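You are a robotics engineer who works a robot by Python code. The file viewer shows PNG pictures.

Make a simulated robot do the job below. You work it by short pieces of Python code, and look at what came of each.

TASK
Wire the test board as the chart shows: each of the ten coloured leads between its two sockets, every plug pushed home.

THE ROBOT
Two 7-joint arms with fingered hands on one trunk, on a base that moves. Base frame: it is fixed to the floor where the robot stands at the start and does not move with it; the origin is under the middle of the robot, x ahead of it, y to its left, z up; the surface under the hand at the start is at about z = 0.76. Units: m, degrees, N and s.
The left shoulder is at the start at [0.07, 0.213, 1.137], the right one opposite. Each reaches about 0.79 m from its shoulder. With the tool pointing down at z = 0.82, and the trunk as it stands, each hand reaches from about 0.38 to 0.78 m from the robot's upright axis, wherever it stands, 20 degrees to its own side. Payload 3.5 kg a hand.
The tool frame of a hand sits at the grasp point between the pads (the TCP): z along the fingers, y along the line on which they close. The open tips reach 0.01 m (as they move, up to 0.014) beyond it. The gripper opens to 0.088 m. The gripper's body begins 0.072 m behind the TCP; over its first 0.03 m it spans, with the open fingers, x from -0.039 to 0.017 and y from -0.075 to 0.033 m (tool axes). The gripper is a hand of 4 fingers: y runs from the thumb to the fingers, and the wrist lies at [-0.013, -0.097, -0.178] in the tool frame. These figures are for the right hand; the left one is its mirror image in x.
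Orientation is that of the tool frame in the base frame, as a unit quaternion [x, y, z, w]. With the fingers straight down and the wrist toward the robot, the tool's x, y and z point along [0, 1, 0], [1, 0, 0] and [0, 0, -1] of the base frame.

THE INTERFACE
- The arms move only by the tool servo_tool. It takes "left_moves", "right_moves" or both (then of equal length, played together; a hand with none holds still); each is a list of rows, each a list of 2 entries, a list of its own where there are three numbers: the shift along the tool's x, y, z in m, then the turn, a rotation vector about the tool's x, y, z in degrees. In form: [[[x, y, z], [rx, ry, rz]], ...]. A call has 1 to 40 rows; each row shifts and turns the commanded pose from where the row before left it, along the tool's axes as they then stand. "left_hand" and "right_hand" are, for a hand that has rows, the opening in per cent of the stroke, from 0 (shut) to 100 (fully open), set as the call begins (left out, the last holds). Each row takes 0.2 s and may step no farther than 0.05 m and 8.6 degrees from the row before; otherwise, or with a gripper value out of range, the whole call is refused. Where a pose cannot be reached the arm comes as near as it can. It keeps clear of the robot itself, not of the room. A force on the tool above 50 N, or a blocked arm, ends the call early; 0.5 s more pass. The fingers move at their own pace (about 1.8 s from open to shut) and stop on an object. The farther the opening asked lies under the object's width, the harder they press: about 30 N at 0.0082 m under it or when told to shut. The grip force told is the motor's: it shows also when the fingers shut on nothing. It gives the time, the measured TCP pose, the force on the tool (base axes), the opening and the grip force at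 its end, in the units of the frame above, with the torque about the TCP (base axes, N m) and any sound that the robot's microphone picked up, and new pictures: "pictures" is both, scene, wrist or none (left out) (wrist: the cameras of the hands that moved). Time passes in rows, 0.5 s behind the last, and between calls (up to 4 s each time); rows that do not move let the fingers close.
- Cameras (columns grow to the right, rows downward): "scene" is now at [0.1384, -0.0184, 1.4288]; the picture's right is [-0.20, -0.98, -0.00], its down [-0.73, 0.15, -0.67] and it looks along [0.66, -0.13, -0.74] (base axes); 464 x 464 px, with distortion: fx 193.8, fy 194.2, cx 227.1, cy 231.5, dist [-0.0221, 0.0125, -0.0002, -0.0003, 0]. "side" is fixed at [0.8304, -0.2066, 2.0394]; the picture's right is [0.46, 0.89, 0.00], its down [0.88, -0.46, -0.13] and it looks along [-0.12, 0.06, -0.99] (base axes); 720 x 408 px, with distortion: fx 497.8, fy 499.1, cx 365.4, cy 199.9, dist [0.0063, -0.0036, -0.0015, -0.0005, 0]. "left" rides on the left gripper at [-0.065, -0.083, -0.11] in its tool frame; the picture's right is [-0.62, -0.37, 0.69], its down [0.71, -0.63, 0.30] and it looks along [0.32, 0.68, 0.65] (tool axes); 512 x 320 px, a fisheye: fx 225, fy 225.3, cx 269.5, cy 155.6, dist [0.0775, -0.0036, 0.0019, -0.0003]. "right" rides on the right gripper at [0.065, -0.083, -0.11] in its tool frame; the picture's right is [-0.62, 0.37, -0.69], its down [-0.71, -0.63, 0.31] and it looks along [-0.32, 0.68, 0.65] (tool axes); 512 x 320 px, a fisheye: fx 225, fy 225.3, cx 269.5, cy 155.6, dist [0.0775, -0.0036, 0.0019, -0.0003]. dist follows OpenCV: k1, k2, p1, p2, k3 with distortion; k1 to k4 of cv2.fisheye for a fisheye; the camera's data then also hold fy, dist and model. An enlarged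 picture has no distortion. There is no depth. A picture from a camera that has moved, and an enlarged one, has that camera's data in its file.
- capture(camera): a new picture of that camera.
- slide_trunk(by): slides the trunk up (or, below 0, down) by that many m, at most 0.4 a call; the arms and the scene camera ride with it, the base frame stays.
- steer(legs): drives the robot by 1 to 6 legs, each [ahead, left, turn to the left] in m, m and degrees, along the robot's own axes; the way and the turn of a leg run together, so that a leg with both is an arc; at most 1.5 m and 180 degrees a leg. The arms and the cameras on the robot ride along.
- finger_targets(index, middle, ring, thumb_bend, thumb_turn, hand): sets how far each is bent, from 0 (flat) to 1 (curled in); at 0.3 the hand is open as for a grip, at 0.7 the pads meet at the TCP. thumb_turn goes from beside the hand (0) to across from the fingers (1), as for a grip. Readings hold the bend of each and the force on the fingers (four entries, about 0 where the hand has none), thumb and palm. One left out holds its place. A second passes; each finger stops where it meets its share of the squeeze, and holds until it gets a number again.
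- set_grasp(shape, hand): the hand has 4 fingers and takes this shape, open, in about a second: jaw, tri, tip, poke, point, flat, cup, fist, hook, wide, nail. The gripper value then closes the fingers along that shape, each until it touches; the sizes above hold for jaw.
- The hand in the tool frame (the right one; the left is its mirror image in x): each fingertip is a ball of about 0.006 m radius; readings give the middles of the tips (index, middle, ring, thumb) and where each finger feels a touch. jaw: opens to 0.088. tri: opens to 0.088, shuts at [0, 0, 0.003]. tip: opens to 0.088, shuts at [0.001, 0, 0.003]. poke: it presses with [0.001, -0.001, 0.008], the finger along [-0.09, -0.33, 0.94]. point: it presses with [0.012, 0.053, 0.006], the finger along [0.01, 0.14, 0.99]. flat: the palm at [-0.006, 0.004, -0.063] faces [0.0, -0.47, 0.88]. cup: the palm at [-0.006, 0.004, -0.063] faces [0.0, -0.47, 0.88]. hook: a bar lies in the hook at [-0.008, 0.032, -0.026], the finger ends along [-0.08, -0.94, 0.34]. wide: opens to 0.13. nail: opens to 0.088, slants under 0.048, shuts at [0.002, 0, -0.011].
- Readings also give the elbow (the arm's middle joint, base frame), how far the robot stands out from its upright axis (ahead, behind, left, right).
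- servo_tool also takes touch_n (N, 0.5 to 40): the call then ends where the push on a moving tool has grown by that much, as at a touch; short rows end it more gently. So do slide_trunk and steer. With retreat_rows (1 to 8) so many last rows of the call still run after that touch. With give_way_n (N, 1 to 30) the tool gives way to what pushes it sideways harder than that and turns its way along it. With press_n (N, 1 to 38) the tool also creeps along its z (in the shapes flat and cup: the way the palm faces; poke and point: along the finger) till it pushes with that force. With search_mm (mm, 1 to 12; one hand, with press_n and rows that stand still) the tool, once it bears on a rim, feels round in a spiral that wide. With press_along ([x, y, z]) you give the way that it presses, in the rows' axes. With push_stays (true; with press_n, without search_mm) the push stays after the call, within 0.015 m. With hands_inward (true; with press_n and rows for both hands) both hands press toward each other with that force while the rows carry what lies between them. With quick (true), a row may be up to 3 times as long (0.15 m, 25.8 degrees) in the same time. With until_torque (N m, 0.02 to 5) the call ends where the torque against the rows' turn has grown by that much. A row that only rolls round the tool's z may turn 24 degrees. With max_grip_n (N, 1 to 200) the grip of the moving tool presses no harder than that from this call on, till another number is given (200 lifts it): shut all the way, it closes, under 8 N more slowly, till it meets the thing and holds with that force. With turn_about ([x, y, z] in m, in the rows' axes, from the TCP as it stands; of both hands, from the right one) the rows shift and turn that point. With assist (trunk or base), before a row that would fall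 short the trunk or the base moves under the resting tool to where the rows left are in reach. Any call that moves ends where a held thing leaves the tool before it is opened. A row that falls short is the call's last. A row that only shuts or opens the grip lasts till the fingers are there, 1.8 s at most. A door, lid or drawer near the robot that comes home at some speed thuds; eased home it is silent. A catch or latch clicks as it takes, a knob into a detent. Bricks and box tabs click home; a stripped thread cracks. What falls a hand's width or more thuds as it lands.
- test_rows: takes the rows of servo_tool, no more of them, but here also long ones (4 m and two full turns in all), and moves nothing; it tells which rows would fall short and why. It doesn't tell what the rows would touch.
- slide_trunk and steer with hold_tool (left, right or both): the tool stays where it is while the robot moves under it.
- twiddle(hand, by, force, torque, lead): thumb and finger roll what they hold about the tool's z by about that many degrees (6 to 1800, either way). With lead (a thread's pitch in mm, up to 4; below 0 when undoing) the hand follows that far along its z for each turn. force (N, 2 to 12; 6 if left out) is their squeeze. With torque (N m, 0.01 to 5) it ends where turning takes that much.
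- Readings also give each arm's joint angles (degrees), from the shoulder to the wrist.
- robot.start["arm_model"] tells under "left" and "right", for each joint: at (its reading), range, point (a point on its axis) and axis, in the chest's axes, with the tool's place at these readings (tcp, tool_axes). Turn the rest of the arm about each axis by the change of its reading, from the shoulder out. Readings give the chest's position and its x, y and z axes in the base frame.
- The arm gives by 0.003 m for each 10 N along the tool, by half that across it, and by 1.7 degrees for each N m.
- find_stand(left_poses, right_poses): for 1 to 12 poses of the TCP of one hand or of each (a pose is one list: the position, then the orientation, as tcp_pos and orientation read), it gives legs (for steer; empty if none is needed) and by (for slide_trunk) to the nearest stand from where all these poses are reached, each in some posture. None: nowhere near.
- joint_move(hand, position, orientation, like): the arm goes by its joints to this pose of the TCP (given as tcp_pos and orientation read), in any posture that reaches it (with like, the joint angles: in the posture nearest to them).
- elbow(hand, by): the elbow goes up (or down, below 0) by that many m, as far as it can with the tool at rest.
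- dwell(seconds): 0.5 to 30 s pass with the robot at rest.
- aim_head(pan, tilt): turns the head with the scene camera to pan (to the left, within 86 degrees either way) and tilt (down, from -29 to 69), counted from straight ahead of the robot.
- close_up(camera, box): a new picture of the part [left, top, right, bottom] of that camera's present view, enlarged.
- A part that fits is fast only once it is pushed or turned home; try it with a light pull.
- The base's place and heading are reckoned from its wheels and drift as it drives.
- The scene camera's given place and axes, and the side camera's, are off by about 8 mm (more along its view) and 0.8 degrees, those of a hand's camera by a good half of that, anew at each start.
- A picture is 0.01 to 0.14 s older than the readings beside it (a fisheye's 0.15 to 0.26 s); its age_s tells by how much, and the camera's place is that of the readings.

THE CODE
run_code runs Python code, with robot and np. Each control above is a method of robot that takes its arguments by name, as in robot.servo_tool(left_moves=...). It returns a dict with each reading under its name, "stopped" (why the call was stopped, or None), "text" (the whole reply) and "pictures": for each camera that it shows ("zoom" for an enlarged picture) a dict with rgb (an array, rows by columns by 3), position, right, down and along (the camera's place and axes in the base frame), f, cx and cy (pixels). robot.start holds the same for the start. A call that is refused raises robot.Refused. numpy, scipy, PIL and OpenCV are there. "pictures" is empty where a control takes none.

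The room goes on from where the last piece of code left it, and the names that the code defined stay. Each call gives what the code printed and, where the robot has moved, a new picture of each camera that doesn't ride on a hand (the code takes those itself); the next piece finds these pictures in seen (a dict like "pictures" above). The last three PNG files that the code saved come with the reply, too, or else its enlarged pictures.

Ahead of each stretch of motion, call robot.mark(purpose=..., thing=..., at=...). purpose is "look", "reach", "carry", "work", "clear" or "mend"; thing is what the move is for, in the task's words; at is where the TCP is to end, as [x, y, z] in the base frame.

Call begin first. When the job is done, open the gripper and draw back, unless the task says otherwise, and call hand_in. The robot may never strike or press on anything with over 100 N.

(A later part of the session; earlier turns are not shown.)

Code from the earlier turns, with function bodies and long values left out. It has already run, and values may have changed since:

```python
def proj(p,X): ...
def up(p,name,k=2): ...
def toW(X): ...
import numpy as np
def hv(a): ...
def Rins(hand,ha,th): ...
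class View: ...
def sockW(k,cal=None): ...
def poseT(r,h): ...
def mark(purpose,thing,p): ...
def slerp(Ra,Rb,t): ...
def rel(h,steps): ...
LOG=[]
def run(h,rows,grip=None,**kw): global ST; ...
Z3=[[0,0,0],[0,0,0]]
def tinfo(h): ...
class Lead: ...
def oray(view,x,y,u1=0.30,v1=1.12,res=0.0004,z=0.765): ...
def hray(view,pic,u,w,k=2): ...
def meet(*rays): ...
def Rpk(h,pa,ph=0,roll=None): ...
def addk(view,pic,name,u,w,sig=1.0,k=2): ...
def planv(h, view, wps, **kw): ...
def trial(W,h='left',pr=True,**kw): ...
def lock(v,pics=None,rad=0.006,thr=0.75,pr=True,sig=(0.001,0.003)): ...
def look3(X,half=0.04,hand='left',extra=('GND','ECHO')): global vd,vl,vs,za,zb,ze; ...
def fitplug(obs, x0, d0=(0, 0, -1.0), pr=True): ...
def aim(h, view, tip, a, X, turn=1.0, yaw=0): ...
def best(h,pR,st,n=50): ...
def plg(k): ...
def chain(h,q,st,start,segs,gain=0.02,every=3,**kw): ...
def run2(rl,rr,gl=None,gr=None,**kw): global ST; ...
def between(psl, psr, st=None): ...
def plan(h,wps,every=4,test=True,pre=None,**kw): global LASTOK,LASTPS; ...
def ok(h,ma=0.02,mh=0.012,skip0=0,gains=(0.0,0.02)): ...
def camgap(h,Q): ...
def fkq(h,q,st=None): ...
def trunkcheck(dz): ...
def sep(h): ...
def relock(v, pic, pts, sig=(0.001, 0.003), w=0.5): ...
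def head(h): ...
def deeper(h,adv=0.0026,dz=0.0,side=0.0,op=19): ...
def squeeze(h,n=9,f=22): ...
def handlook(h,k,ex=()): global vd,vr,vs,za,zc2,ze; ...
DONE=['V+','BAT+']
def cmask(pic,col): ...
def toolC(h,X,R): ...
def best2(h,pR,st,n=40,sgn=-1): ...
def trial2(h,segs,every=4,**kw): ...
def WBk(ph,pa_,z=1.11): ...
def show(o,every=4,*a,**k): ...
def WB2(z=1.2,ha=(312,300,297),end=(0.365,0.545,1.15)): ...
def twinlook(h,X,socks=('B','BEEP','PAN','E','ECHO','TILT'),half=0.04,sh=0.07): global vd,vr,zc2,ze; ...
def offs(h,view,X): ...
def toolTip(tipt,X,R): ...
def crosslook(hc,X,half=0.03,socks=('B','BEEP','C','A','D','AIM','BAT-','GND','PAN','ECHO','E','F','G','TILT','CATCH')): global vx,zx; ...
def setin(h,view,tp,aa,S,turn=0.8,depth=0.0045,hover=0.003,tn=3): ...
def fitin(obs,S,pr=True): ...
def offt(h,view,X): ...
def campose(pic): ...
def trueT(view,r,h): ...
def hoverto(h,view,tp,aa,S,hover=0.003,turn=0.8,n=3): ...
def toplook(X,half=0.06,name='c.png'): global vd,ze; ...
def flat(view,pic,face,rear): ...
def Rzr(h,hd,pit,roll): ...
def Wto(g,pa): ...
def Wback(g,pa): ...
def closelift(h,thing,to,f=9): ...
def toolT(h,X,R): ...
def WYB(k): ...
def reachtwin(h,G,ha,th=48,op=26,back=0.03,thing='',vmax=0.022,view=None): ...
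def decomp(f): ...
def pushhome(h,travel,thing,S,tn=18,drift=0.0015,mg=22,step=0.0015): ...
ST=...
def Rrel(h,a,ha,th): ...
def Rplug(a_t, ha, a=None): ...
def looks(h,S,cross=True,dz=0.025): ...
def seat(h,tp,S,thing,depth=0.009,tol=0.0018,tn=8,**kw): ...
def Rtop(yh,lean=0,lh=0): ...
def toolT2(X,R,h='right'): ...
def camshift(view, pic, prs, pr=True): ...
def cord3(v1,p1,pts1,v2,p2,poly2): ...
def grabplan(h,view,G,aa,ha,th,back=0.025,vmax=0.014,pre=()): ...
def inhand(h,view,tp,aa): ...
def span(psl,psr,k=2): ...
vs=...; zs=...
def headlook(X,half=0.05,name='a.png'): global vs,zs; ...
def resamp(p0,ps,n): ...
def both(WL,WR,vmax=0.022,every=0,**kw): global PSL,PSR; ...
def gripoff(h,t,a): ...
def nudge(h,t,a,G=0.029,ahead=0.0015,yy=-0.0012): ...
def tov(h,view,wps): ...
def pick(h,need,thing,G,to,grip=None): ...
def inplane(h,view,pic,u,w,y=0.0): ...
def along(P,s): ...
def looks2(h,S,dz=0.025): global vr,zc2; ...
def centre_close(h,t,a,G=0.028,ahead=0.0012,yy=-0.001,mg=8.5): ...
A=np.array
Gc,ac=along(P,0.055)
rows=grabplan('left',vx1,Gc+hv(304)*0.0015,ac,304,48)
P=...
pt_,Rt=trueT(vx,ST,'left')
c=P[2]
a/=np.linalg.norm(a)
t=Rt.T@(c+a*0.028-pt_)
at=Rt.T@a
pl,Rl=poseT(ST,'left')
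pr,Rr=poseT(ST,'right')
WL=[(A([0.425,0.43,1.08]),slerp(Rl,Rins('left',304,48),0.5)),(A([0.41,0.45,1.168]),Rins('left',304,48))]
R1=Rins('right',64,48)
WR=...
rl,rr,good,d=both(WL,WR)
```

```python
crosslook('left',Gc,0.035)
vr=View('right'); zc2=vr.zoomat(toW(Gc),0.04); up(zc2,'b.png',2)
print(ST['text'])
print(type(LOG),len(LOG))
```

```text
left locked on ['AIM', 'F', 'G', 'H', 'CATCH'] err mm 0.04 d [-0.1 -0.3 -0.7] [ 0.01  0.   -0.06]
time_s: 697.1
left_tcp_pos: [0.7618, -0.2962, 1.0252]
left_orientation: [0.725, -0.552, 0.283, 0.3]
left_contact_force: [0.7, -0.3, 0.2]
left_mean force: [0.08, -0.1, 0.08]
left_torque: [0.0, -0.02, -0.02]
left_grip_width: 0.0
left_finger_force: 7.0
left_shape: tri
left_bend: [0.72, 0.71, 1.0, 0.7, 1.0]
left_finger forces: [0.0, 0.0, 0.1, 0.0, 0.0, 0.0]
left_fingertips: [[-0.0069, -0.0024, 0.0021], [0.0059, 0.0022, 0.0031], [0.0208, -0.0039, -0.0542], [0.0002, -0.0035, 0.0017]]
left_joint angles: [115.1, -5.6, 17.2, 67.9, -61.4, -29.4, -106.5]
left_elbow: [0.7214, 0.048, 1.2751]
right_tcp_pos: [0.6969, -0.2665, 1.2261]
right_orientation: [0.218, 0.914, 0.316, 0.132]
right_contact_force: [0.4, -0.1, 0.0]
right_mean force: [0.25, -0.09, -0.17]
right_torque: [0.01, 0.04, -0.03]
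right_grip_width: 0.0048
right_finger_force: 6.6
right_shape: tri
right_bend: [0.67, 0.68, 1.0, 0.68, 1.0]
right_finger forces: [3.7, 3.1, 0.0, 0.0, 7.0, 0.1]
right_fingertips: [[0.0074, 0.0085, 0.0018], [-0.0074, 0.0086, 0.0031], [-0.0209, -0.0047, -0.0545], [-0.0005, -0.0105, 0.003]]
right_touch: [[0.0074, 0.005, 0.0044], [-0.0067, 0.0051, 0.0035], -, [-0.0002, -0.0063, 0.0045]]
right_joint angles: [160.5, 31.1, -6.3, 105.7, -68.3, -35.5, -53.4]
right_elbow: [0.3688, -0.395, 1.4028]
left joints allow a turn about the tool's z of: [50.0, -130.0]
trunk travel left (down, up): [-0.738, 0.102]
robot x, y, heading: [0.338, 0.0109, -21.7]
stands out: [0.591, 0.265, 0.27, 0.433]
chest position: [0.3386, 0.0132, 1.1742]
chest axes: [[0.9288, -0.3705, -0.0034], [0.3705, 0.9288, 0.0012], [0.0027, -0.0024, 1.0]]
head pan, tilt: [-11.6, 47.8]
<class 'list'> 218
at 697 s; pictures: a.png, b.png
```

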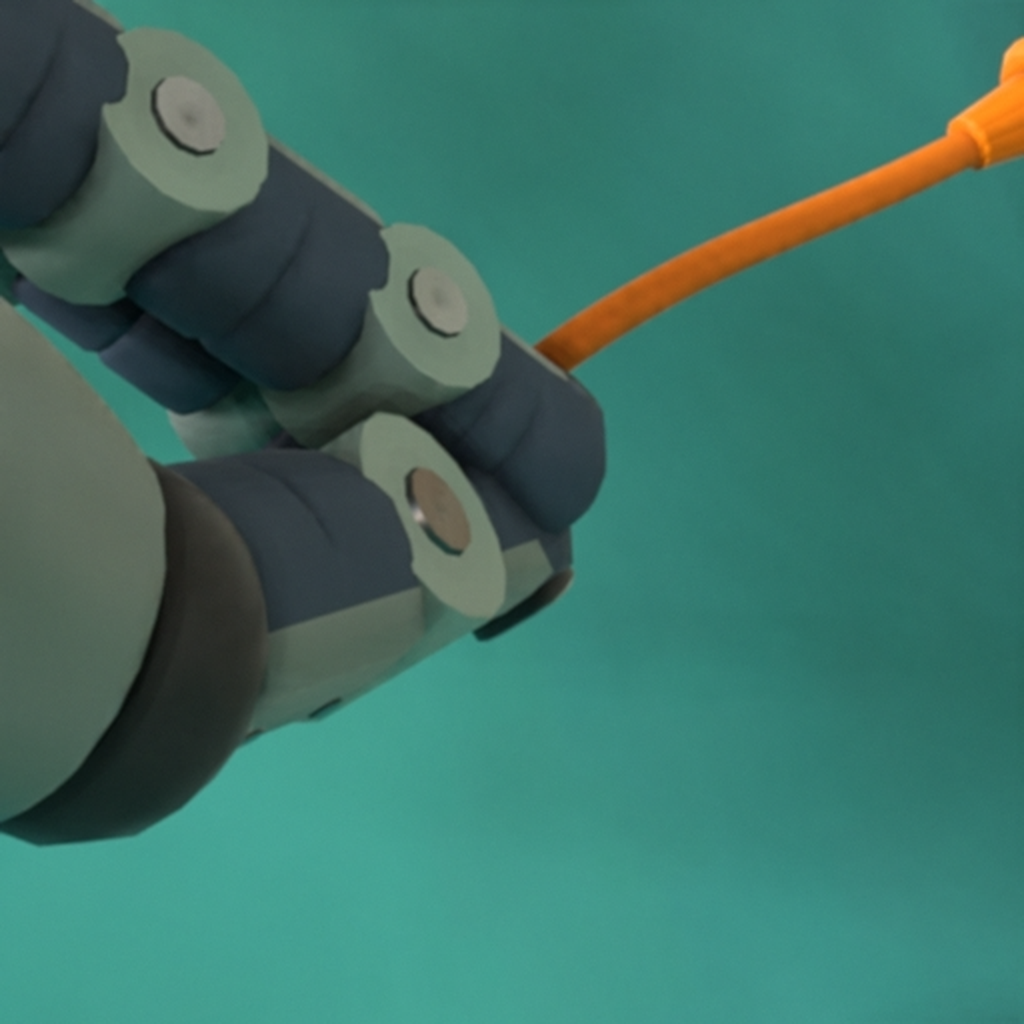

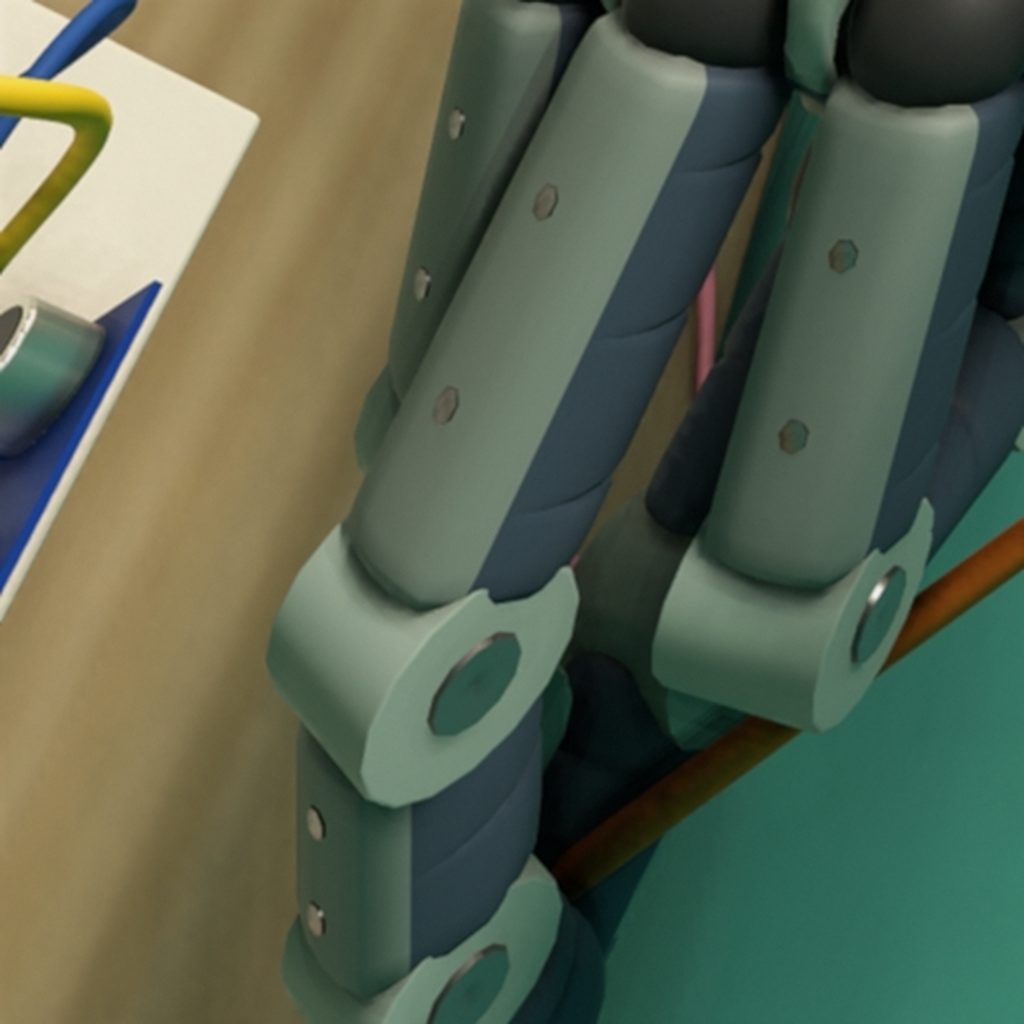

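```python
print(type(LOG[0]), LOG[0] if not isinstance(LOG[0],dict) else list(LOG[0].keys())[:8])
last=None
for i,r in enumerate(LOG):
    r_=r if isinstance(r,dict) else [x for x in r if isinstance(x,dict)][0]
    if 'left_bend' in r_ and r_['left_grip_width']<0.004:
        s=(tuple(r_['left_bend']),)
        if s!=last: print(i,r_['time_s'],r_['left_grip_width'],r_['left_bend'],r_['left_finger forces'],r_['left_fingertips'][0],r_['left_fingertips'][1],r_['left_fingertips'][3],r_.get('left_touch'))
        last=s
```

```text
eft_contact_force': [0.3, -0.9, 0.6], 'left_torque': [0.03, 0.0, -0.01], 'left_grip_width': 0.0801, 'left_finger_force': 0.1, 'left_shape': 'tip', 'left_bend': [0.31, 0.93, 0.95, 0.35, 0.98], 'left_finger forces': [0.1, 0.0, 0.0, 0.0, 0.0, 0.0], 'left_fingertips': [[-0.0007, 0.0481, 0.0024], [0.0078, -0.0021, -0.0401], [0.0212, -0.0058, -0.0457], [0.0001, -0.0499, 0.0009]], 'left_joint angles': [68.3, 28.5, 0.1, 125.9, -5.0, 104.9, 70.7], 'left_elbow': [0.7474, 0.2342, 1.1471], 'right_tcp_pos': [0.6714, -0.4351, 1.1697], 'right_orientation': [0.828, 0.561, 0.0, -0.001], 'right_contact_force': [-0.2, 0.5, 0.1], 'right_torque': [0.03, -0.04, 0.01], 'right_grip_width': 0.0876, 'right_finger_force': 0.0, 'right_shape': 'jaw', 'right_bend': [0.3, 0.3, 0.3, 0.3, 0.97], 'right_finger forces': [0.0, 0.0, 0.0, 0.0, 0.0, 0.0], 'right_fingertips': [[0.0052, 0.049, 0.0021], [-0.0097, 0.0496, 0.0021], [-0.0236, 0.0494, 0.0002], [0.0001, -0.0499, 0.0009]], 'right_joint angles': [168.2, 14.2, -10.8, 122.9, 1.0, -6.8, -17.8], 'right_elbow': [0.3743, -0.3124, 1.5416], 'trunk travel left (down, up)': [-0.831, 0.009], 'robot x, y, heading': [0.338, 0.0109, -21.8], 'stands out': [0.542, 0.265, 0.423, 0.351], 'chest position': [0.3387, 0.0144, 1.2682], 'chest axes': [[0.9288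, -0.3706, -0.002], [0.3706, 0.9288, -0.0005], [0.002, -0.0002, 1.0]], 'head pan, tilt': [-11.6, 47.8], 'pictures': {}}, [[[-0.0007626257492305402, 0.0019216626445931711, 0.0014865150554919891], [0.11371828937883785, -0.012893162631365833, 0.09763748878617406]], [[-0.0007590129682150514, 0.0019259049738940693, 0.0014828672906846332], [0.1137190180412868, -0.012893245245724019, 0.09763811440912296]], [[-0.0007553939534157634, 0.0019301343864842411, 0.0014792106435047954], [0.11371938237569885, -0.012893286553260556, 0.09763842722334017]], [[-0.0007517687386521, 0.0019343508425671762, 0.0014755451480891982], [0.11371938237570257, -0.012893286553264018, 0.09763842722333861]], [[-0.0007481373578555067, 0.001938554302577144, 0.0014718708387326475], [0.11371901804128642, -0.012893245245718572, 0.09763811440912398]], [[-0.0007444998450678772, 0.0019427447271815497, 0.0014681877498878703], [0.11371828937883502, -0.012893162631368419, 0.09763748878617323]], [[0.0015032453743967012, 0.002252232054427286, 0.0033310649797025846], [0.0, 0.0, 0.0]], [[0.005453177368494655, 0.00578729132864343, 0.010094697629591564], [0.0, 0.0, 0.0]], [[0.008073286212638059, 0.0022565581976925113, 0.009676654198933208], [0.0, 0.0, 0.0]], [[0.008749780225424322, 0.001122446361891223, 0.009382990533337755], [0.0, 0.0, 0.0]], [[0.0029166087911562926, 0.0003741507606306281, 0.0031276800070189218], [0.0, 0.0, 0.0]]], {'stopped': None, 'text': "time_s: 33.6\nleft_tcp_pos: [0.7003, 0.2564, 0.7778]\nleft_orientation: [0.235, 0.899, -0.139, 0.343]\nleft_contact_force: [1.1, 0.3, 0.4]\nleft_torque: [-0.01, 0.0, 0.0]\nleft_grip_width: 0.02\nleft_finger_force: 0.0\nleft_shape: tip\nleft_bend: [0.6, 0.93, 0.95, 0.61, 1.0]\nleft_finger forces: [0.0, 0.0, 0.0, 0.1, 0.1, 0.0]\nleft_fingertips: [[0.0, 0.0162, 0.0026],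 [0.0078, -0.0026, -0.0395], [0.021, -0.0059, -0.0471], [-0.0004, -0.0173, 0.003]]\nleft_joint angles: [63.8, 27.9, 1.7, 113.0, -5.6, 96.5, 70.2]\nleft_elbow: [0.7349, 0.2322, 1.1267]\nright_tcp_pos: [0.6714, -0.4354, 1.1695]\nright_orientation: [0.828, 0.561, 0.0, -0.001]\nright_contact_force: [-1.0, 0.8, 0.6]\nright_torque: [0.03, -0.01, 0.02]\nright_grip_width: 0.0876\nright_finger_force: 0.1\nright_shape: jaw\nright_bend: [0.3, 0.3, 0.3, 0.3, 0.97]\nright_finger forces: [0.0, 0.0, 0.0, 0.1, 0.0, 0.0]\nright_fingertips: [[0.0052, 0.049, 0.0021], [-0.0097, 0.0496, 0.0021], [-0.0236, 0.0494, 0.0002], [0.0001, -0.0499, 0.0009]]\nright_joint angles: [168.2, 14.2, -10.8, 122.9, 1.0, -6.8, -17.8]\nright_elbow: [0.3743, -0.3124, 1.5416]\nleft joints allow a turn about the tool's z of: [30.0, -170.0]\ntrunk travel left (down, up): [-0.831, 0.009]\nrobot x, y, heading: [0.338, 0.0109, -21.8]\nstands out: [0.542, 0.265, 0.418, 0.351]\nchest position: [0.3388, 0.014, 1.2681]\nchest axes: [[0.9288, -0.3706, -0.0022], [0.3706, 0.9288, -0.0002], [0.0021, -0.0006, 1.0]]\nhead pan, tilt: [-11.6, 47.8]", 'time_s': 33.6, 'left_tcp_pos': [0.7003, 0.2564, 0.7778], 'left_orientation': [0.235, 0.899, -0.139, 0.343], 'left_contact_force': [1.1, 0.3, 0.4], 'left_torque': [-0.01, 0.0, 0.0], 'left_grip_width': 0.02, 'left_finger_force': 0.0, 'left_shape': 'tip', 'left_bend': [0.6, 0.93, 0.95, 0.61, 1.0], 'left_finger forces': [0.0, 0.0, 0.0, 0.1, 0.1, 0.0], 'left_fingertips': [[0.0, 0.0162, 0.0026], [0.0078, -0.0026, -0.0395], [0.021, -0.0059, -0.0471], [-0.0004, -0.0173, 0.003]], 'left_joint angles': [63.8, 27.9, 1.7, 113.0, -5.6, 96.5, 70.2], 'left_elbow': [0.7349, 0.2322, 1.1267], 'right_tcp_pos': [0.6714, -0.4354, 1.1695], 'right_orientation': [0.828, 0.561, 0.0, -0.001], 'right_contact_force':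 [-1.0, 0.8, 0.6], 'right_torque': [0.03, -0.01, 0.02], 'right_grip_width': 0.0876, 'right_finger_force': 0.1, 'right_shape': 'jaw', 'right_bend': [0.3, 0.3, 0.3, 0.3, 0.97], 'right_finger forces': [0.0, 0.0, 0.0, 0.1, 0.0, 0.0], 'right_fingertips': [[0.0052, 0.049, 0.0021], [-0.0097, 0.0496, 0.0021], [-0.0236, 0.0494, 0.0002], [0.0001, -0.0499, 0.0009]], 'right_joint angles': [168.2, 14.2, -10.8, 122.9, 1.0, -6.8, -17.8], 'right_elbow': [0.3743, -0.3124, 1.5416], "left joints allow a turn about the tool's z of": [30.0, -170.0], 'trunk travel left (down, up)': [-0.831, 0.009], 'robot x, y, heading': [0.338, 0.0109, -21.8], 'stands out': [0.542, 0.265, 0.418, 0.351], 'chest position': [0.3388, 0.014, 1.2681], 'chest axes': [[0.9288, -0.3706, -0.0022], [0.3706, 0.9288, -0.0002], [0.0021, -0.0006, 1.0]], 'head pan, tilt': [-11.6, 47.8], 'pictures': {}})
7 59.4 0.0002 [0.69, 1.0, 1.0, 0.7, 1.0] [0.0, 0.0, 0.0, 0.1, 0.1, 0.0] [-0.0028, 0.0029, 0.0038] [0.0067, -0.0022, -0.0496] [0.0002, -0.0043, 0.0018] None
94 289.3 0.0011 [0.68, 0.94, 0.96, 0.68, 1.0] [0.1, 0.0, 0.1, 0.1, 1.3, 0.1] [-0.0008, 0.0055, 0.0043] [0.0072, -0.0024, -0.0418] [0.0011, -0.0075, 0.0019] [None, None, None, [-0.0032, -0.0054, -0.0041]]
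111 361.4 0.0028 [0.66, 0.68, 1.0, 0.68, 1.0] [6.3, 4.8, 0.1, 0.1, 10.8, 0.0] [-0.0082, 0.008, 0.0036] [0.0067, 0.007, 0.0043] [0.0, -0.0094, 0.0035] [[-0.0074, 0.0049, 0.0037], [0.005, 0.0047, 0.0015], None, [-0.0016, -0.0056, 0.0022]]
118 387.4 0.0038 [0.67, 0.69, 1.0, 0.67, 1.0] [4.4, 3.6, 0.0, 0.0, 7.3, 0.1] [-0.0082, 0.008, 0.0036] [0.0062, 0.0082, 0.0028] [0.0015, -0.0108, 0.0028] [[-0.0071, 0.0048, 0.0037], [0.0042, 0.0048, 0.0016], None, [-0.0003, -0.0061, 0.0013]]
126 416.2 0.003 [0.66, 0.69, 1.0, 0.68, 1.0] [6.6, 5.4, 0.0, 0.0, 9.1, 0.0] [-0.0094, 0.0085, 0.0049] [0.0062, 0.0082, 0.0028] [0.0016, -0.0077, 0.002] [[-0.0065, 0.0037, 0.0041], [0.0043, 0.0047, 0.0017], None, [0.0013, -0.0048, 0.0014]]
127 418.3 0.0032 [0.65, 0.7, 1.0, 0.68, 1.0] [11.3, 8.4, 0.0, 0.1, 14.0, 0.1] [-0.0077, 0.0097, 0.0044] [0.008, 0.0071, 0.0035] [0.0032, -0.0056, 0.0006] [[-0.0062, 0.0061, 0.0043], [0.006, 0.0065, 0.0007], None, [0.0018, -0.0029, 0.0013]]
138 462.6 0.0 [0.71, 0.7, 0.98, 0.7, 1.0] [0.1, 0.0, 0.1, 0.0, 0.1, 0.0] [-0.0073, -0.0012, 0.0015] [0.0058, 0.0015, 0.0054] [0.002, -0.0058, 0.0045] None
139 466.9 0.0 [0.71, 0.7, 1.0, 0.7, 1.0] [0.0, 0.0, 0.0, 0.0, 0.0, 0.1] [-0.0073, -0.0012, 0.0015] [0.005, 0.0019, 0.0044] [0.0, -0.0056, 0.0034] None
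170 563.0 0.0027 [0.66, 0.68, 1.0, 0.69, 1.0] [4.6, 4.7, 0.0, 0.0, 9.7, 0.1] [-0.0081, 0.0103, 0.0037] [0.007, 0.0082, 0.0032] [-0.0002, -0.0086, 0.0026] [[-0.007, 0.006, 0.0046], [0.0054, 0.0067, 0.0018], None, [0.0002, -0.0054, 0.0029]]
173 568.6 0.0029 [0.68, 0.69, 1.0, 0.7, 1.0] [9.4, 7.6, 0.0, 0.0, 15.1, 0.0] [-0.0078, 0.0089, 0.0029] [0.0076, 0.0082, 0.0027] [0.0018, -0.0088, 0.0028] [[-0.0059, 0.0065, 0.0044], [0.0058, 0.0049, 0.0008], None, [0.0006, -0.004, 0.0018]]
193 627.7 0.0 [0.71, 0.7, 1.0, 0.32, 1.0] [0.1, 0.0, 0.1, 0.1, 0.1, 0.0] [-0.0077, 0.0008, 0.0032] [0.0065, 0.0019, 0.0053] [0.0013, -0.0031, 0.0029] None
at 697 s; pictures: none, as the robot has not moved
```

```python
if good:
    mark('carry','orange lead',WR[-1][0])
    run2(rl+[Z3]*2,rr+[Z3]*2)
    print(ST['stopped']); tinfo('right')
    headlook(A([0.42,0.42,1.07]),0.13,'b.png'); crosslook('left',A([0.42,0.43,1.09]),0.1)
```

```text
left stop: None T [0.4105 0.4504 1.1667] F [-0.3157 -0.0175 -1.1   ] w 0.0 grip 6.5 q [138   0  16  77 -66 -37 -97] el [0.2  0.74 1.38] zc 1.1727
    {'left_mean force': [-0.21, -0.03, -0.32], 'right_mean force': [0.11, -0.11, 0.07], 'right_touch': [[0.0076, 0.0051, 0.0041], [-0.007, 0.0044, 0.0028], None, [-0.0003, -0.0059, 0.0036]], "left joints allow a turn about the tool's z of": [60.0, -350.0], "right joints allow a turn about the tool's z of": [360.0, -50.0]}
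right stop: None T [0.4286 0.3829 0.9976] F [-0.3545 -0.463  -0.1   ] w 0.0068 grip 6.5 q [ 114   27   10   70  -70  -63 -126] el [0.23 0.19 1.26] zc 1.1727
    {'left_mean force': [-0.21, -0.03, -0.32], 'right_mean force': [0.11, -0.11, 0.07], 'right_touch': [[0.0076, 0.0051, 0.0041], [-0.007, 0.0044, 0.0028], None, [-0.0003, -0.0059, 0.0036]], "left joints allow a turn about the tool's z of": [60.0, -350.0], "right joints allow a turn about the tool's z of": [360.0, -50.0]}
None
  pinch [0.4302 0.3854 0.9949] ff [3.2, 3.6, 0.0, 0.0, 6.8, 0.0] tips [0.0074, 0.0085, 0.0018] [-0.0005, -0.0105, 0.003] touch [[0.0076, 0.0051, 0.0041], [-0.007, 0.0044, 0.0028], None, [-0.0003, -0.0059, 0.0036]] depth [0.0084, -0.0033, None, 0.0022]
scene locked on ['E', 'F', 'G', 'H', 'AIM', 'CATCH', 'PAN', 'CAM'] err mm 0.04 d [-0.2  0.   0.1] [-0.01  0.01 -0.02]
left locked on ['AIM', 'F', 'G', 'H', 'CATCH', 'CAM'] err mm 0.14 d [-0.1 -0.7  0.2] [-0.15  0.04  0.07]
at 703 s; pictures: scene, side, b.png, a.png
```

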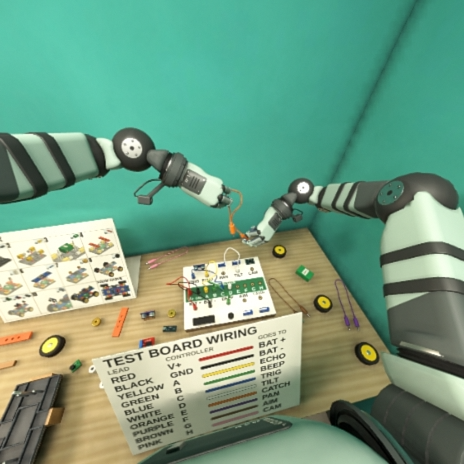

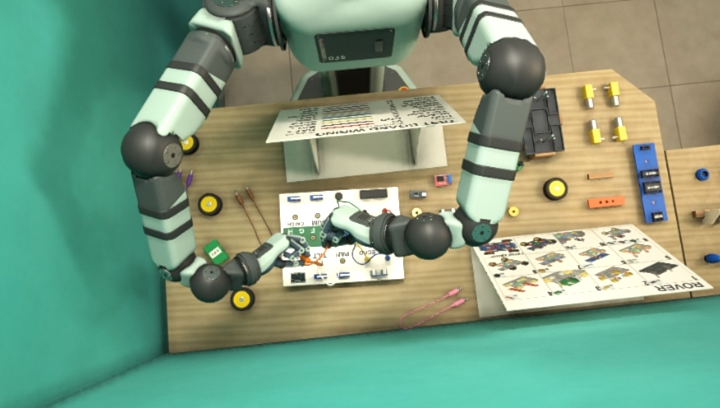

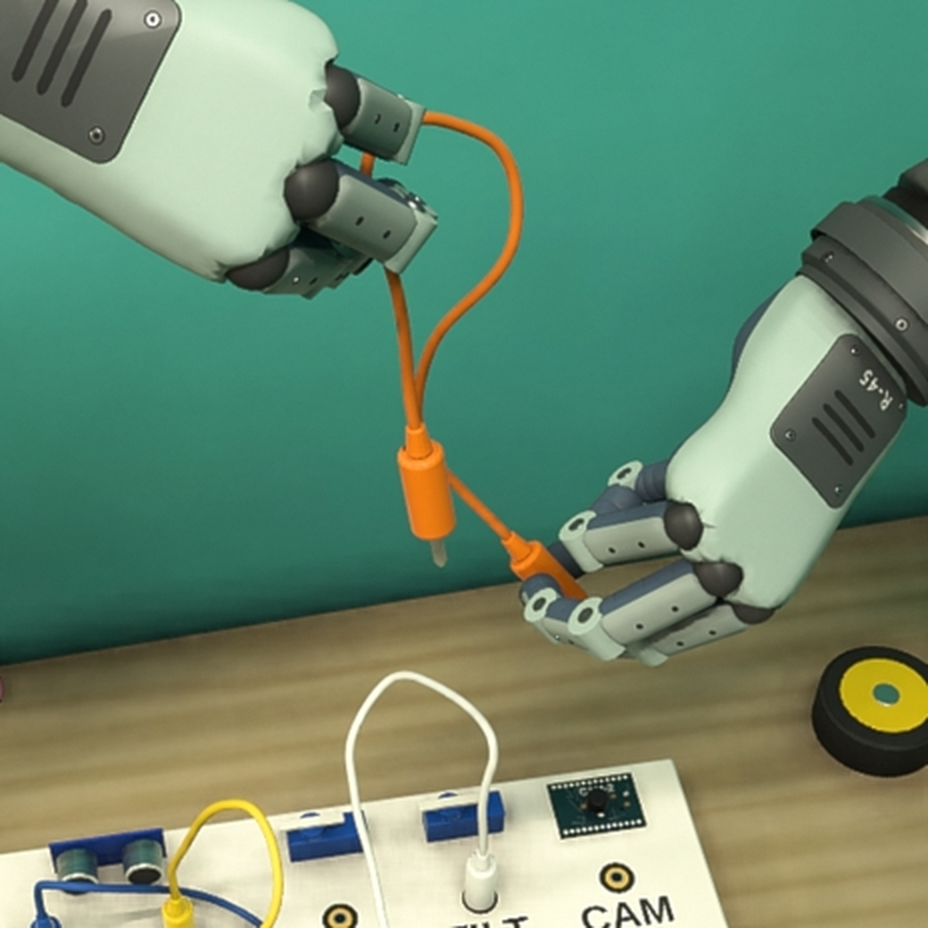

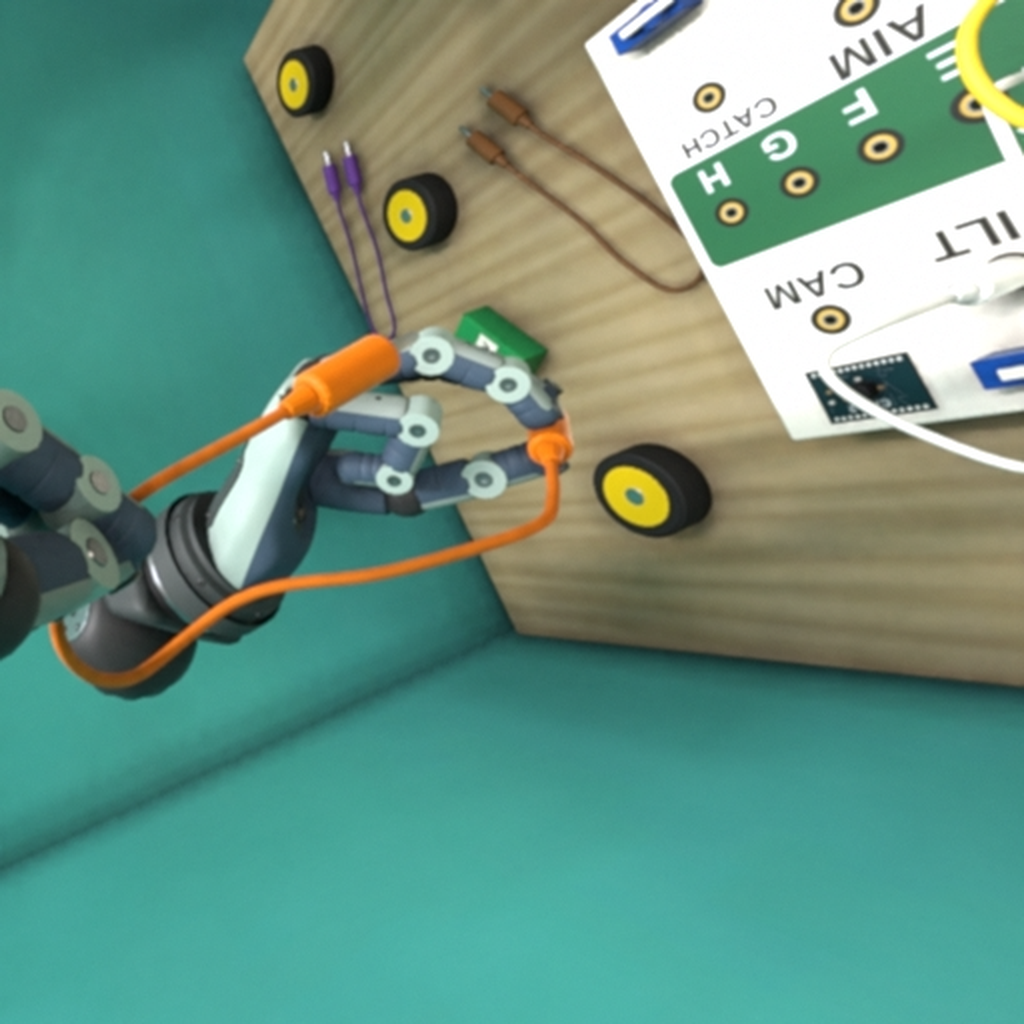

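```python
W=[(A([0.442,0.42,0.971]),R1)]
rows=plan('right',W,vmax=0.016,every=0)
if ok('right'):
    mark('carry','orange plug',W[-1][0])
    run('right',rows+[Z3])
    if not ST['stopped']:
        b=-hv(64)
        mark('clear','orange plug',W[-1][0]+b*0.015)
        run('right',[Z3]*2+rel('right',[b*0.007,b*0.008])+[Z3],28)
        print(ST['stopped']); tinfo('right')
```

```text
gain 0.0 arm 0.125 chart @4 hand 0.127 wallB @4 maxerr 0.000 end q [ 107   23   15   64  -67  -61 -126]
gain 0.02 arm 0.127 wallB @4 hand 0.127 wallB @4 maxerr 0.000 end q [ 109   26   20   69  -53  -64 -137]
5 rows: every row is in reach
right stop: None T [0.4415 0.4208 0.9706] F [-0.0175  0.3157  1.5   ] w 0.0067 grip 6.6 q [ 109   22   12   66  -68  -59 -127] el [0.25 0.21 1.24] zc 1.1727
    {'right_touch': [[0.0071, 0.0054, 0.004], [-0.0079, 0.0041, 0.0028], None, [-0.0006, -0.0055, 0.0041]], "right joints allow a turn about the tool's z of": [360.0, -50.0]}
right stop: None T [0.4364 0.4072 0.9709] F [0.0755 0.3526 0.6   ] w 0.0249 grip 0.1 q [ 110   23   10   68  -69  -59 -128] el [0.25 0.21 1.24] zc 1.1727
    {"right joints allow a turn about the tool's z of": [360.0, -50.0]}
None
  pinch [0.438  0.4098 0.9682] ff [0.0, 0.0, 0.1, 0.0, 0.1, 0.0] tips [0.0078, 0.0185, 0.0033] [-0.0008, -0.0187, 0.0021] touch None depth None
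at 707 s; pictures: scene, side
```

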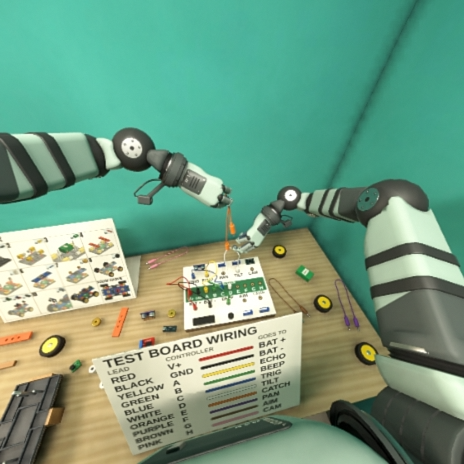

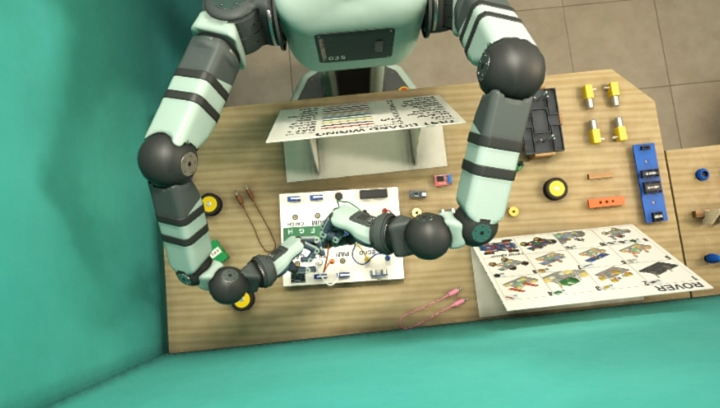

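```python
X=A([0.44,0.425,0.965])
vr=View('right'); f=vr.fix(vr.full)
for k in ('E','F','G','H','PAN','CAM','AIM','CATCH'):
    px=np.ravel(proj(f,sockW(k)))
    if 15<px[0]<497 and 15<px[1]<305: vr.zoomat(sockW(k),0.025)
zc2=vr.zoomat(toW(X),0.045); lock(vr); up(zc2,'b.png',2)
crosslook('left',X,0.04); headlook(X,0.04,'c.png')
```

```text
right locked on ['E', 'F', 'G', 'H', 'PAN', 'CAM', 'AIM'] err mm 0.07 d [2.  0.7 1.5] [ 0.11  0.02 -0.06]
left locked on ['AIM', 'F', 'G', 'H', 'CAM'] err mm 0.06 d [-0.3 -1.2 -0.5] [-0.11  0.04  0.01]
scene locked on ['E', 'F', 'G', 'H', 'AIM', 'CATCH', 'PAN', 'CAM'] err mm 0.03 d [-0.1  0.   0.1] [-0.01  0.01 -0.02]
at 708 s; pictures: b.png, a.png, c.png
```

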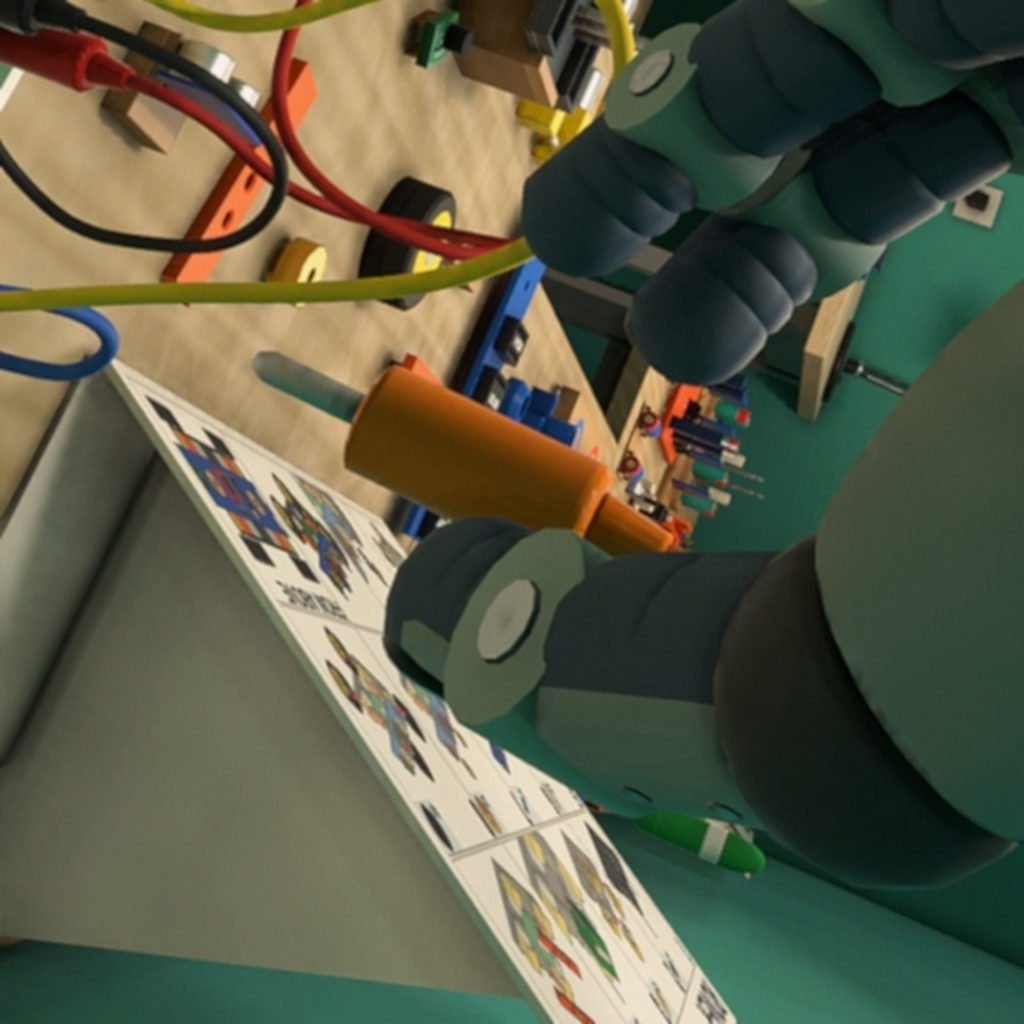

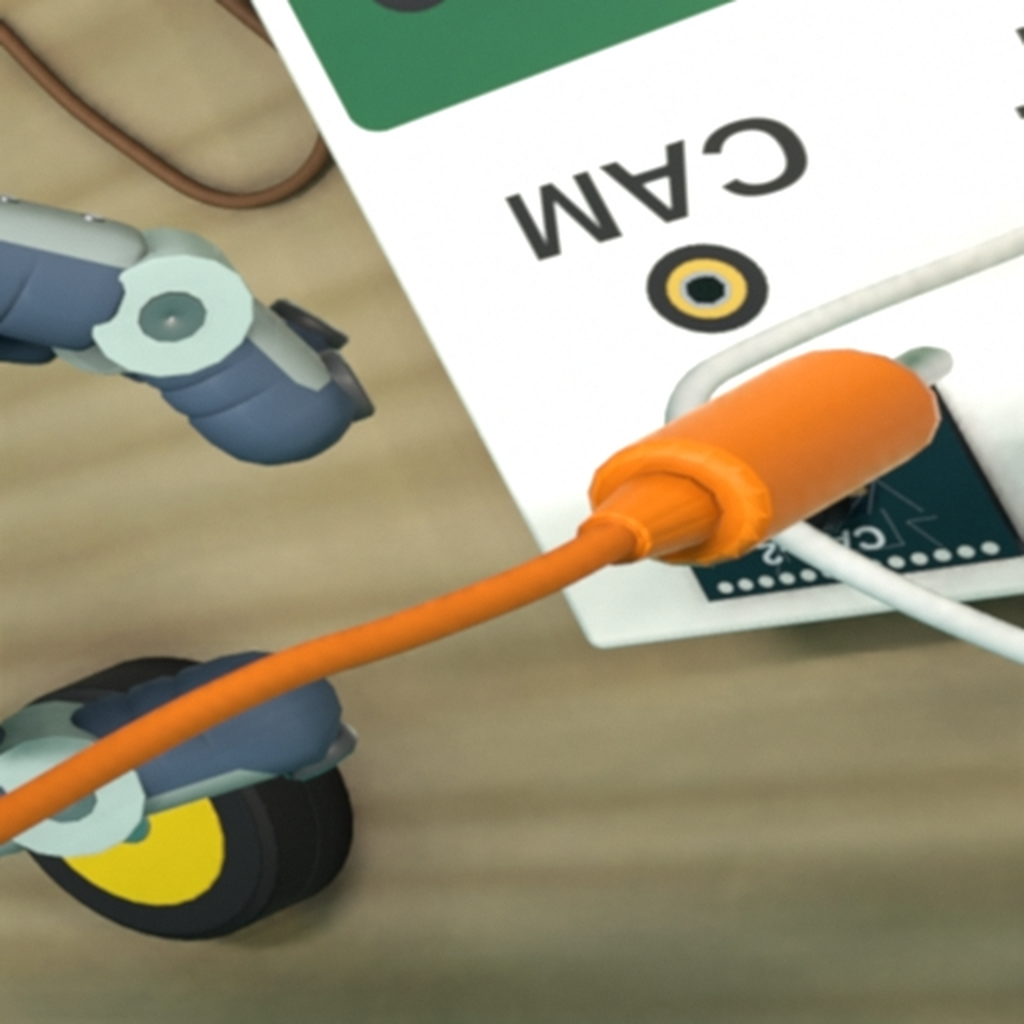

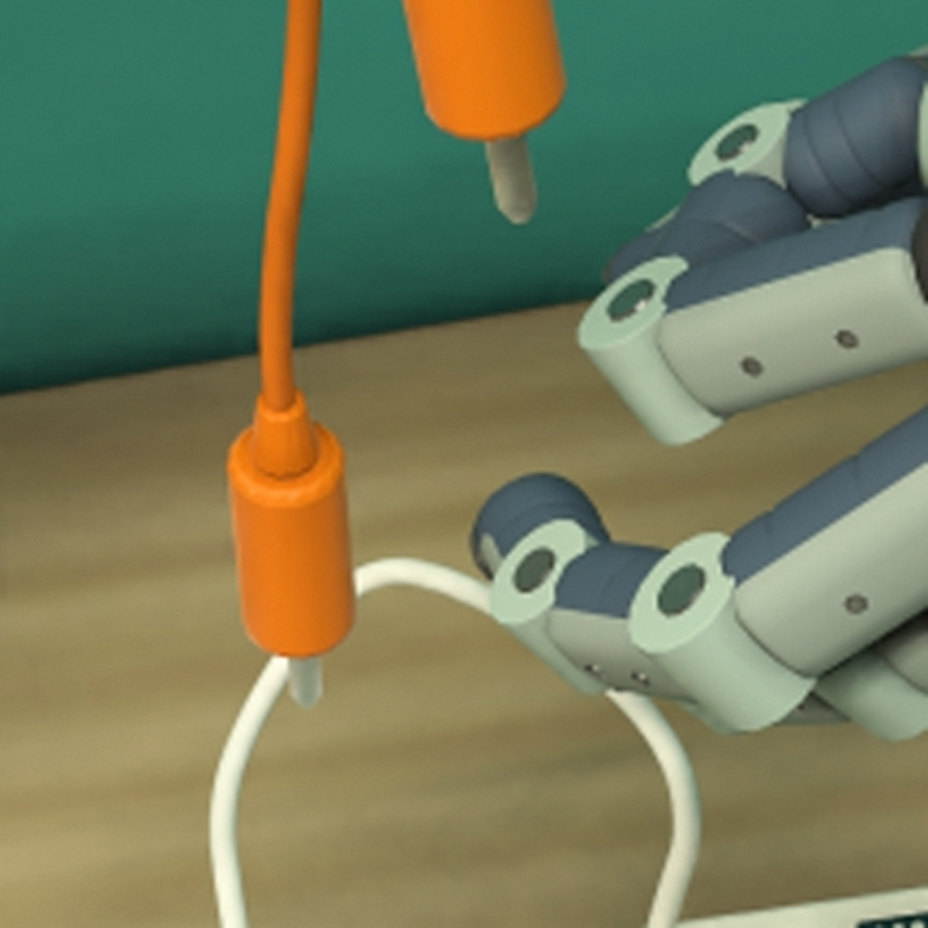

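```python
tp,aa=fitplug([(vr,zc2,'tip',254,361),(vr,zc2,'face',373,413),(vr,zc2,'rear',592,503),(vx,zx,'tip',947,358),(vx,zx,'rear',678,503),(vx,zx,'boot',613,537),(vs,zs,'tip',306,704),(vs,zs,'boot',280,404)],A([0.44,0.44,0.94]))
G=tp-aa*0.028
rows=grabplan('right',vr,G+hv(64)*0.0012,aa,64,48,back=0.015)
def rlook(X,half=0.045,socks=('E','F','G','H','PAN','CAM','AIM','CATCH')):
    global vr,zc2
    vr=View('right'); f=vr.fix(vr.full)
    for k in socks:
        if k in DONE: continue
        px=np.ravel(proj(f,sockW(k)))
        if 15<px[0]<497 and 15<px[1]<305: vr.zoomat(sockW(k),0.025)
    zc2=vr.zoomat(toW(X),half); lock(vr); up(zc2,'b.png',2)
if ok('right') and between([],LASTPS)>0.03:
    mark('reach','orange plug',G)
    run('right',rows+[Z3]*2)
    print(ST['stopped'])
    rlook(G,0.04); crosslook('left',G,0.035)
```

```text
plug tip [0.4397 0.4428 0.9322] dir [-0.049 -0.037 -0.998] tilt 3.5 heading -143 max res mm 1.43
gain 0.0 arm 0.121 chart @4 hand 0.123 wallB @4 maxerr 0.000 end q [ 106   19   15   63  -65  -61 -124]
gain 0.02 arm 0.123 wallB @4 hand 0.123 wallB @4 maxerr 0.000 end q [ 108   22   21   68  -52  -63 -134]
5 rows: every row is in reach
arms apart 0.104 @4
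right stop: None T [0.4384 0.4407 0.9624] F [-0.3894  0.1685  0.2   ] w 0.0249 grip 0.0 q [ 108   20   15   66  -62  -60 -127] el [0.26 0.22 1.23] zc 1.1734
    {'left_mean force': [0.39, 0.01, -0.32], 'right_mean force': [0.3, -0.07, -0.05], "right joints allow a turn about the tool's z of": [360.0, -60.0]}
None
right locked on ['F', 'G', 'PAN', 'E', 'H', 'AIM', 'CATCH', 'CAM'] err mm 0.12 d [0.8 1.3 1.3] [ 0.18  0.01 -0.1 ]
left locked on ['AIM', 'F', 'G', 'H'] err mm 0.06 d [-0.4 -1.2 -0.4] [-0.12  0.05  0.01]
at 709 s; pictures: scene, side, b.png, a.png
```

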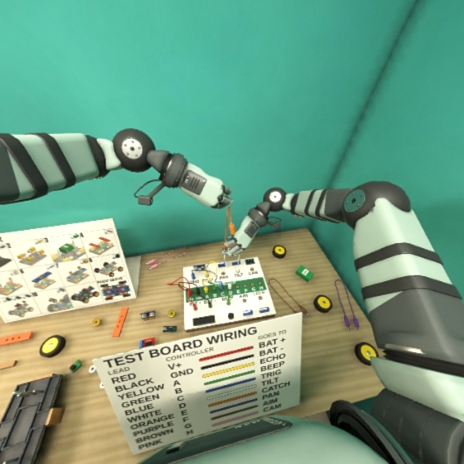

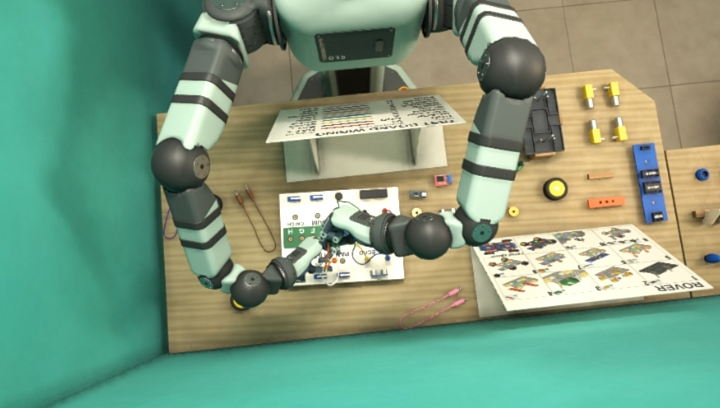

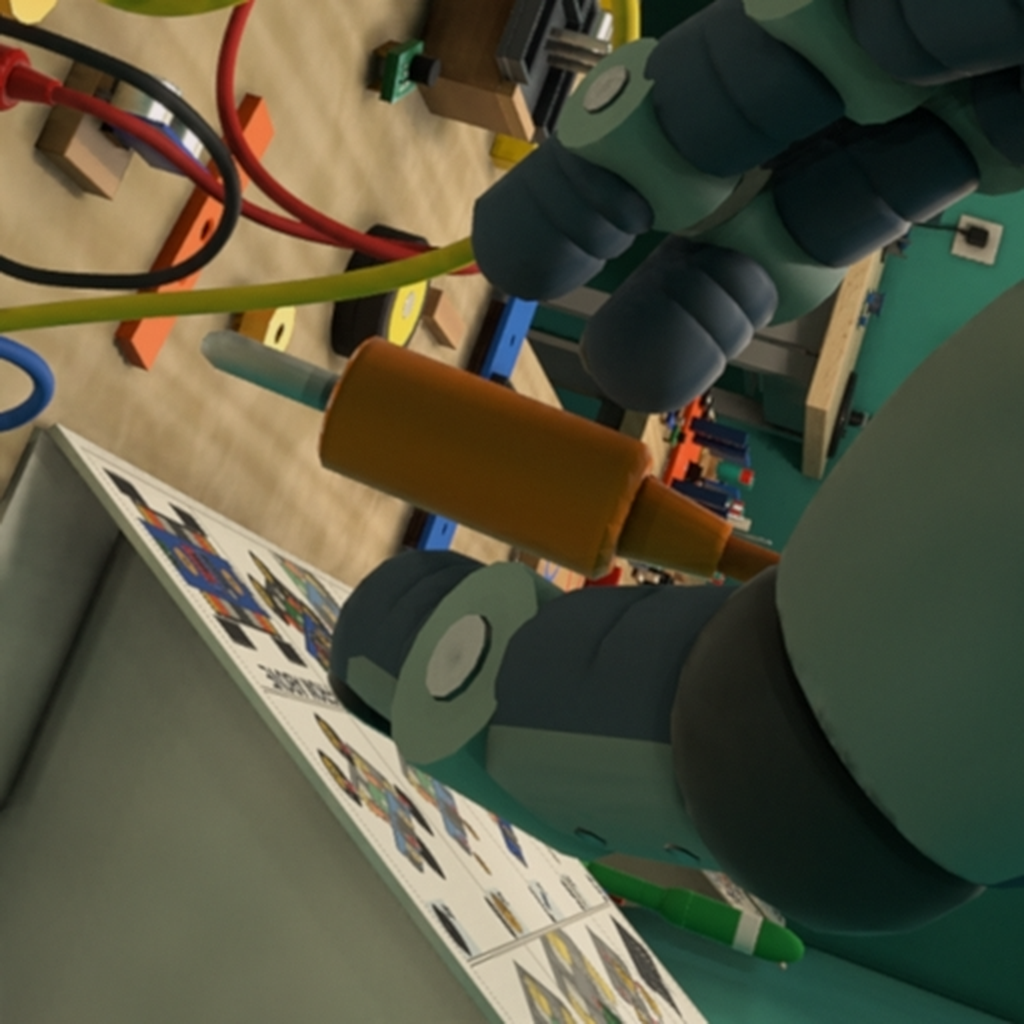

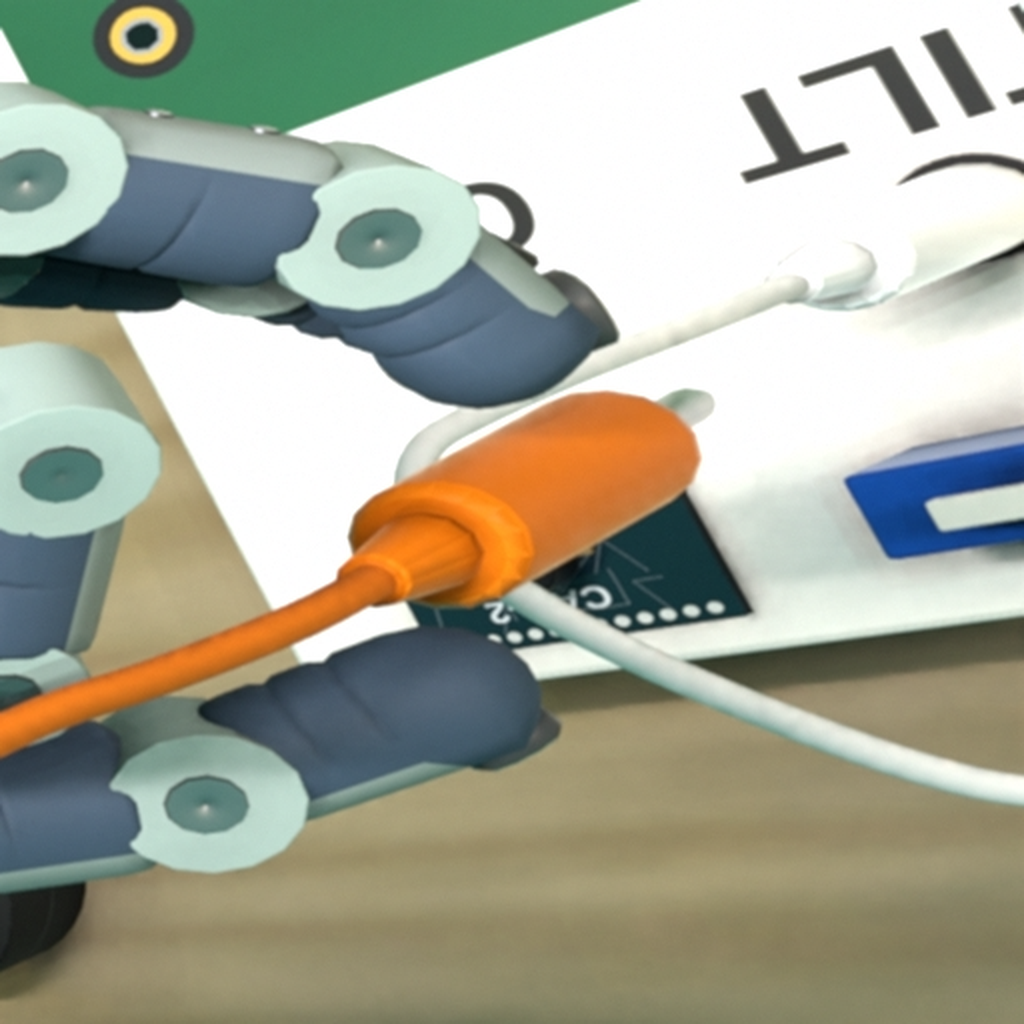

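```python
tp,aa=fitplug([(vr,zc2,'tip',203,343),(vr,zc2,'face',348,402),(vr,zc2,'rear',622,510),(vr,zc2,'boot',723,551),(vx,zx,'tip',711,399),(vx,zx,'rear',441,543),(vx,zx,'boot',375,579)],A([0.44,0.44,0.94]))
t,a,Rt=inhand('right',vr,tp,aa)
print(gripoff('right',t,a))
```

```text
plug tip [0.4389 0.4456 0.9316] dir [-0.052 -0.031 -0.998] tilt 3.5 heading -149 max res mm 0.60
in tool [0.0195 0.0004 0.0237] [0.7398 0.001  0.6729] th 47.7
along 28.8 mm; tripod is ahead of the axis by -1.9, toward the fingers by -0.6
(np.float64(0.028762477366937666), np.float64(-0.0018620244065871957), np.float64(-0.0006460316807532149))
at 709 s; pictures: none, as the robot has not moved
```

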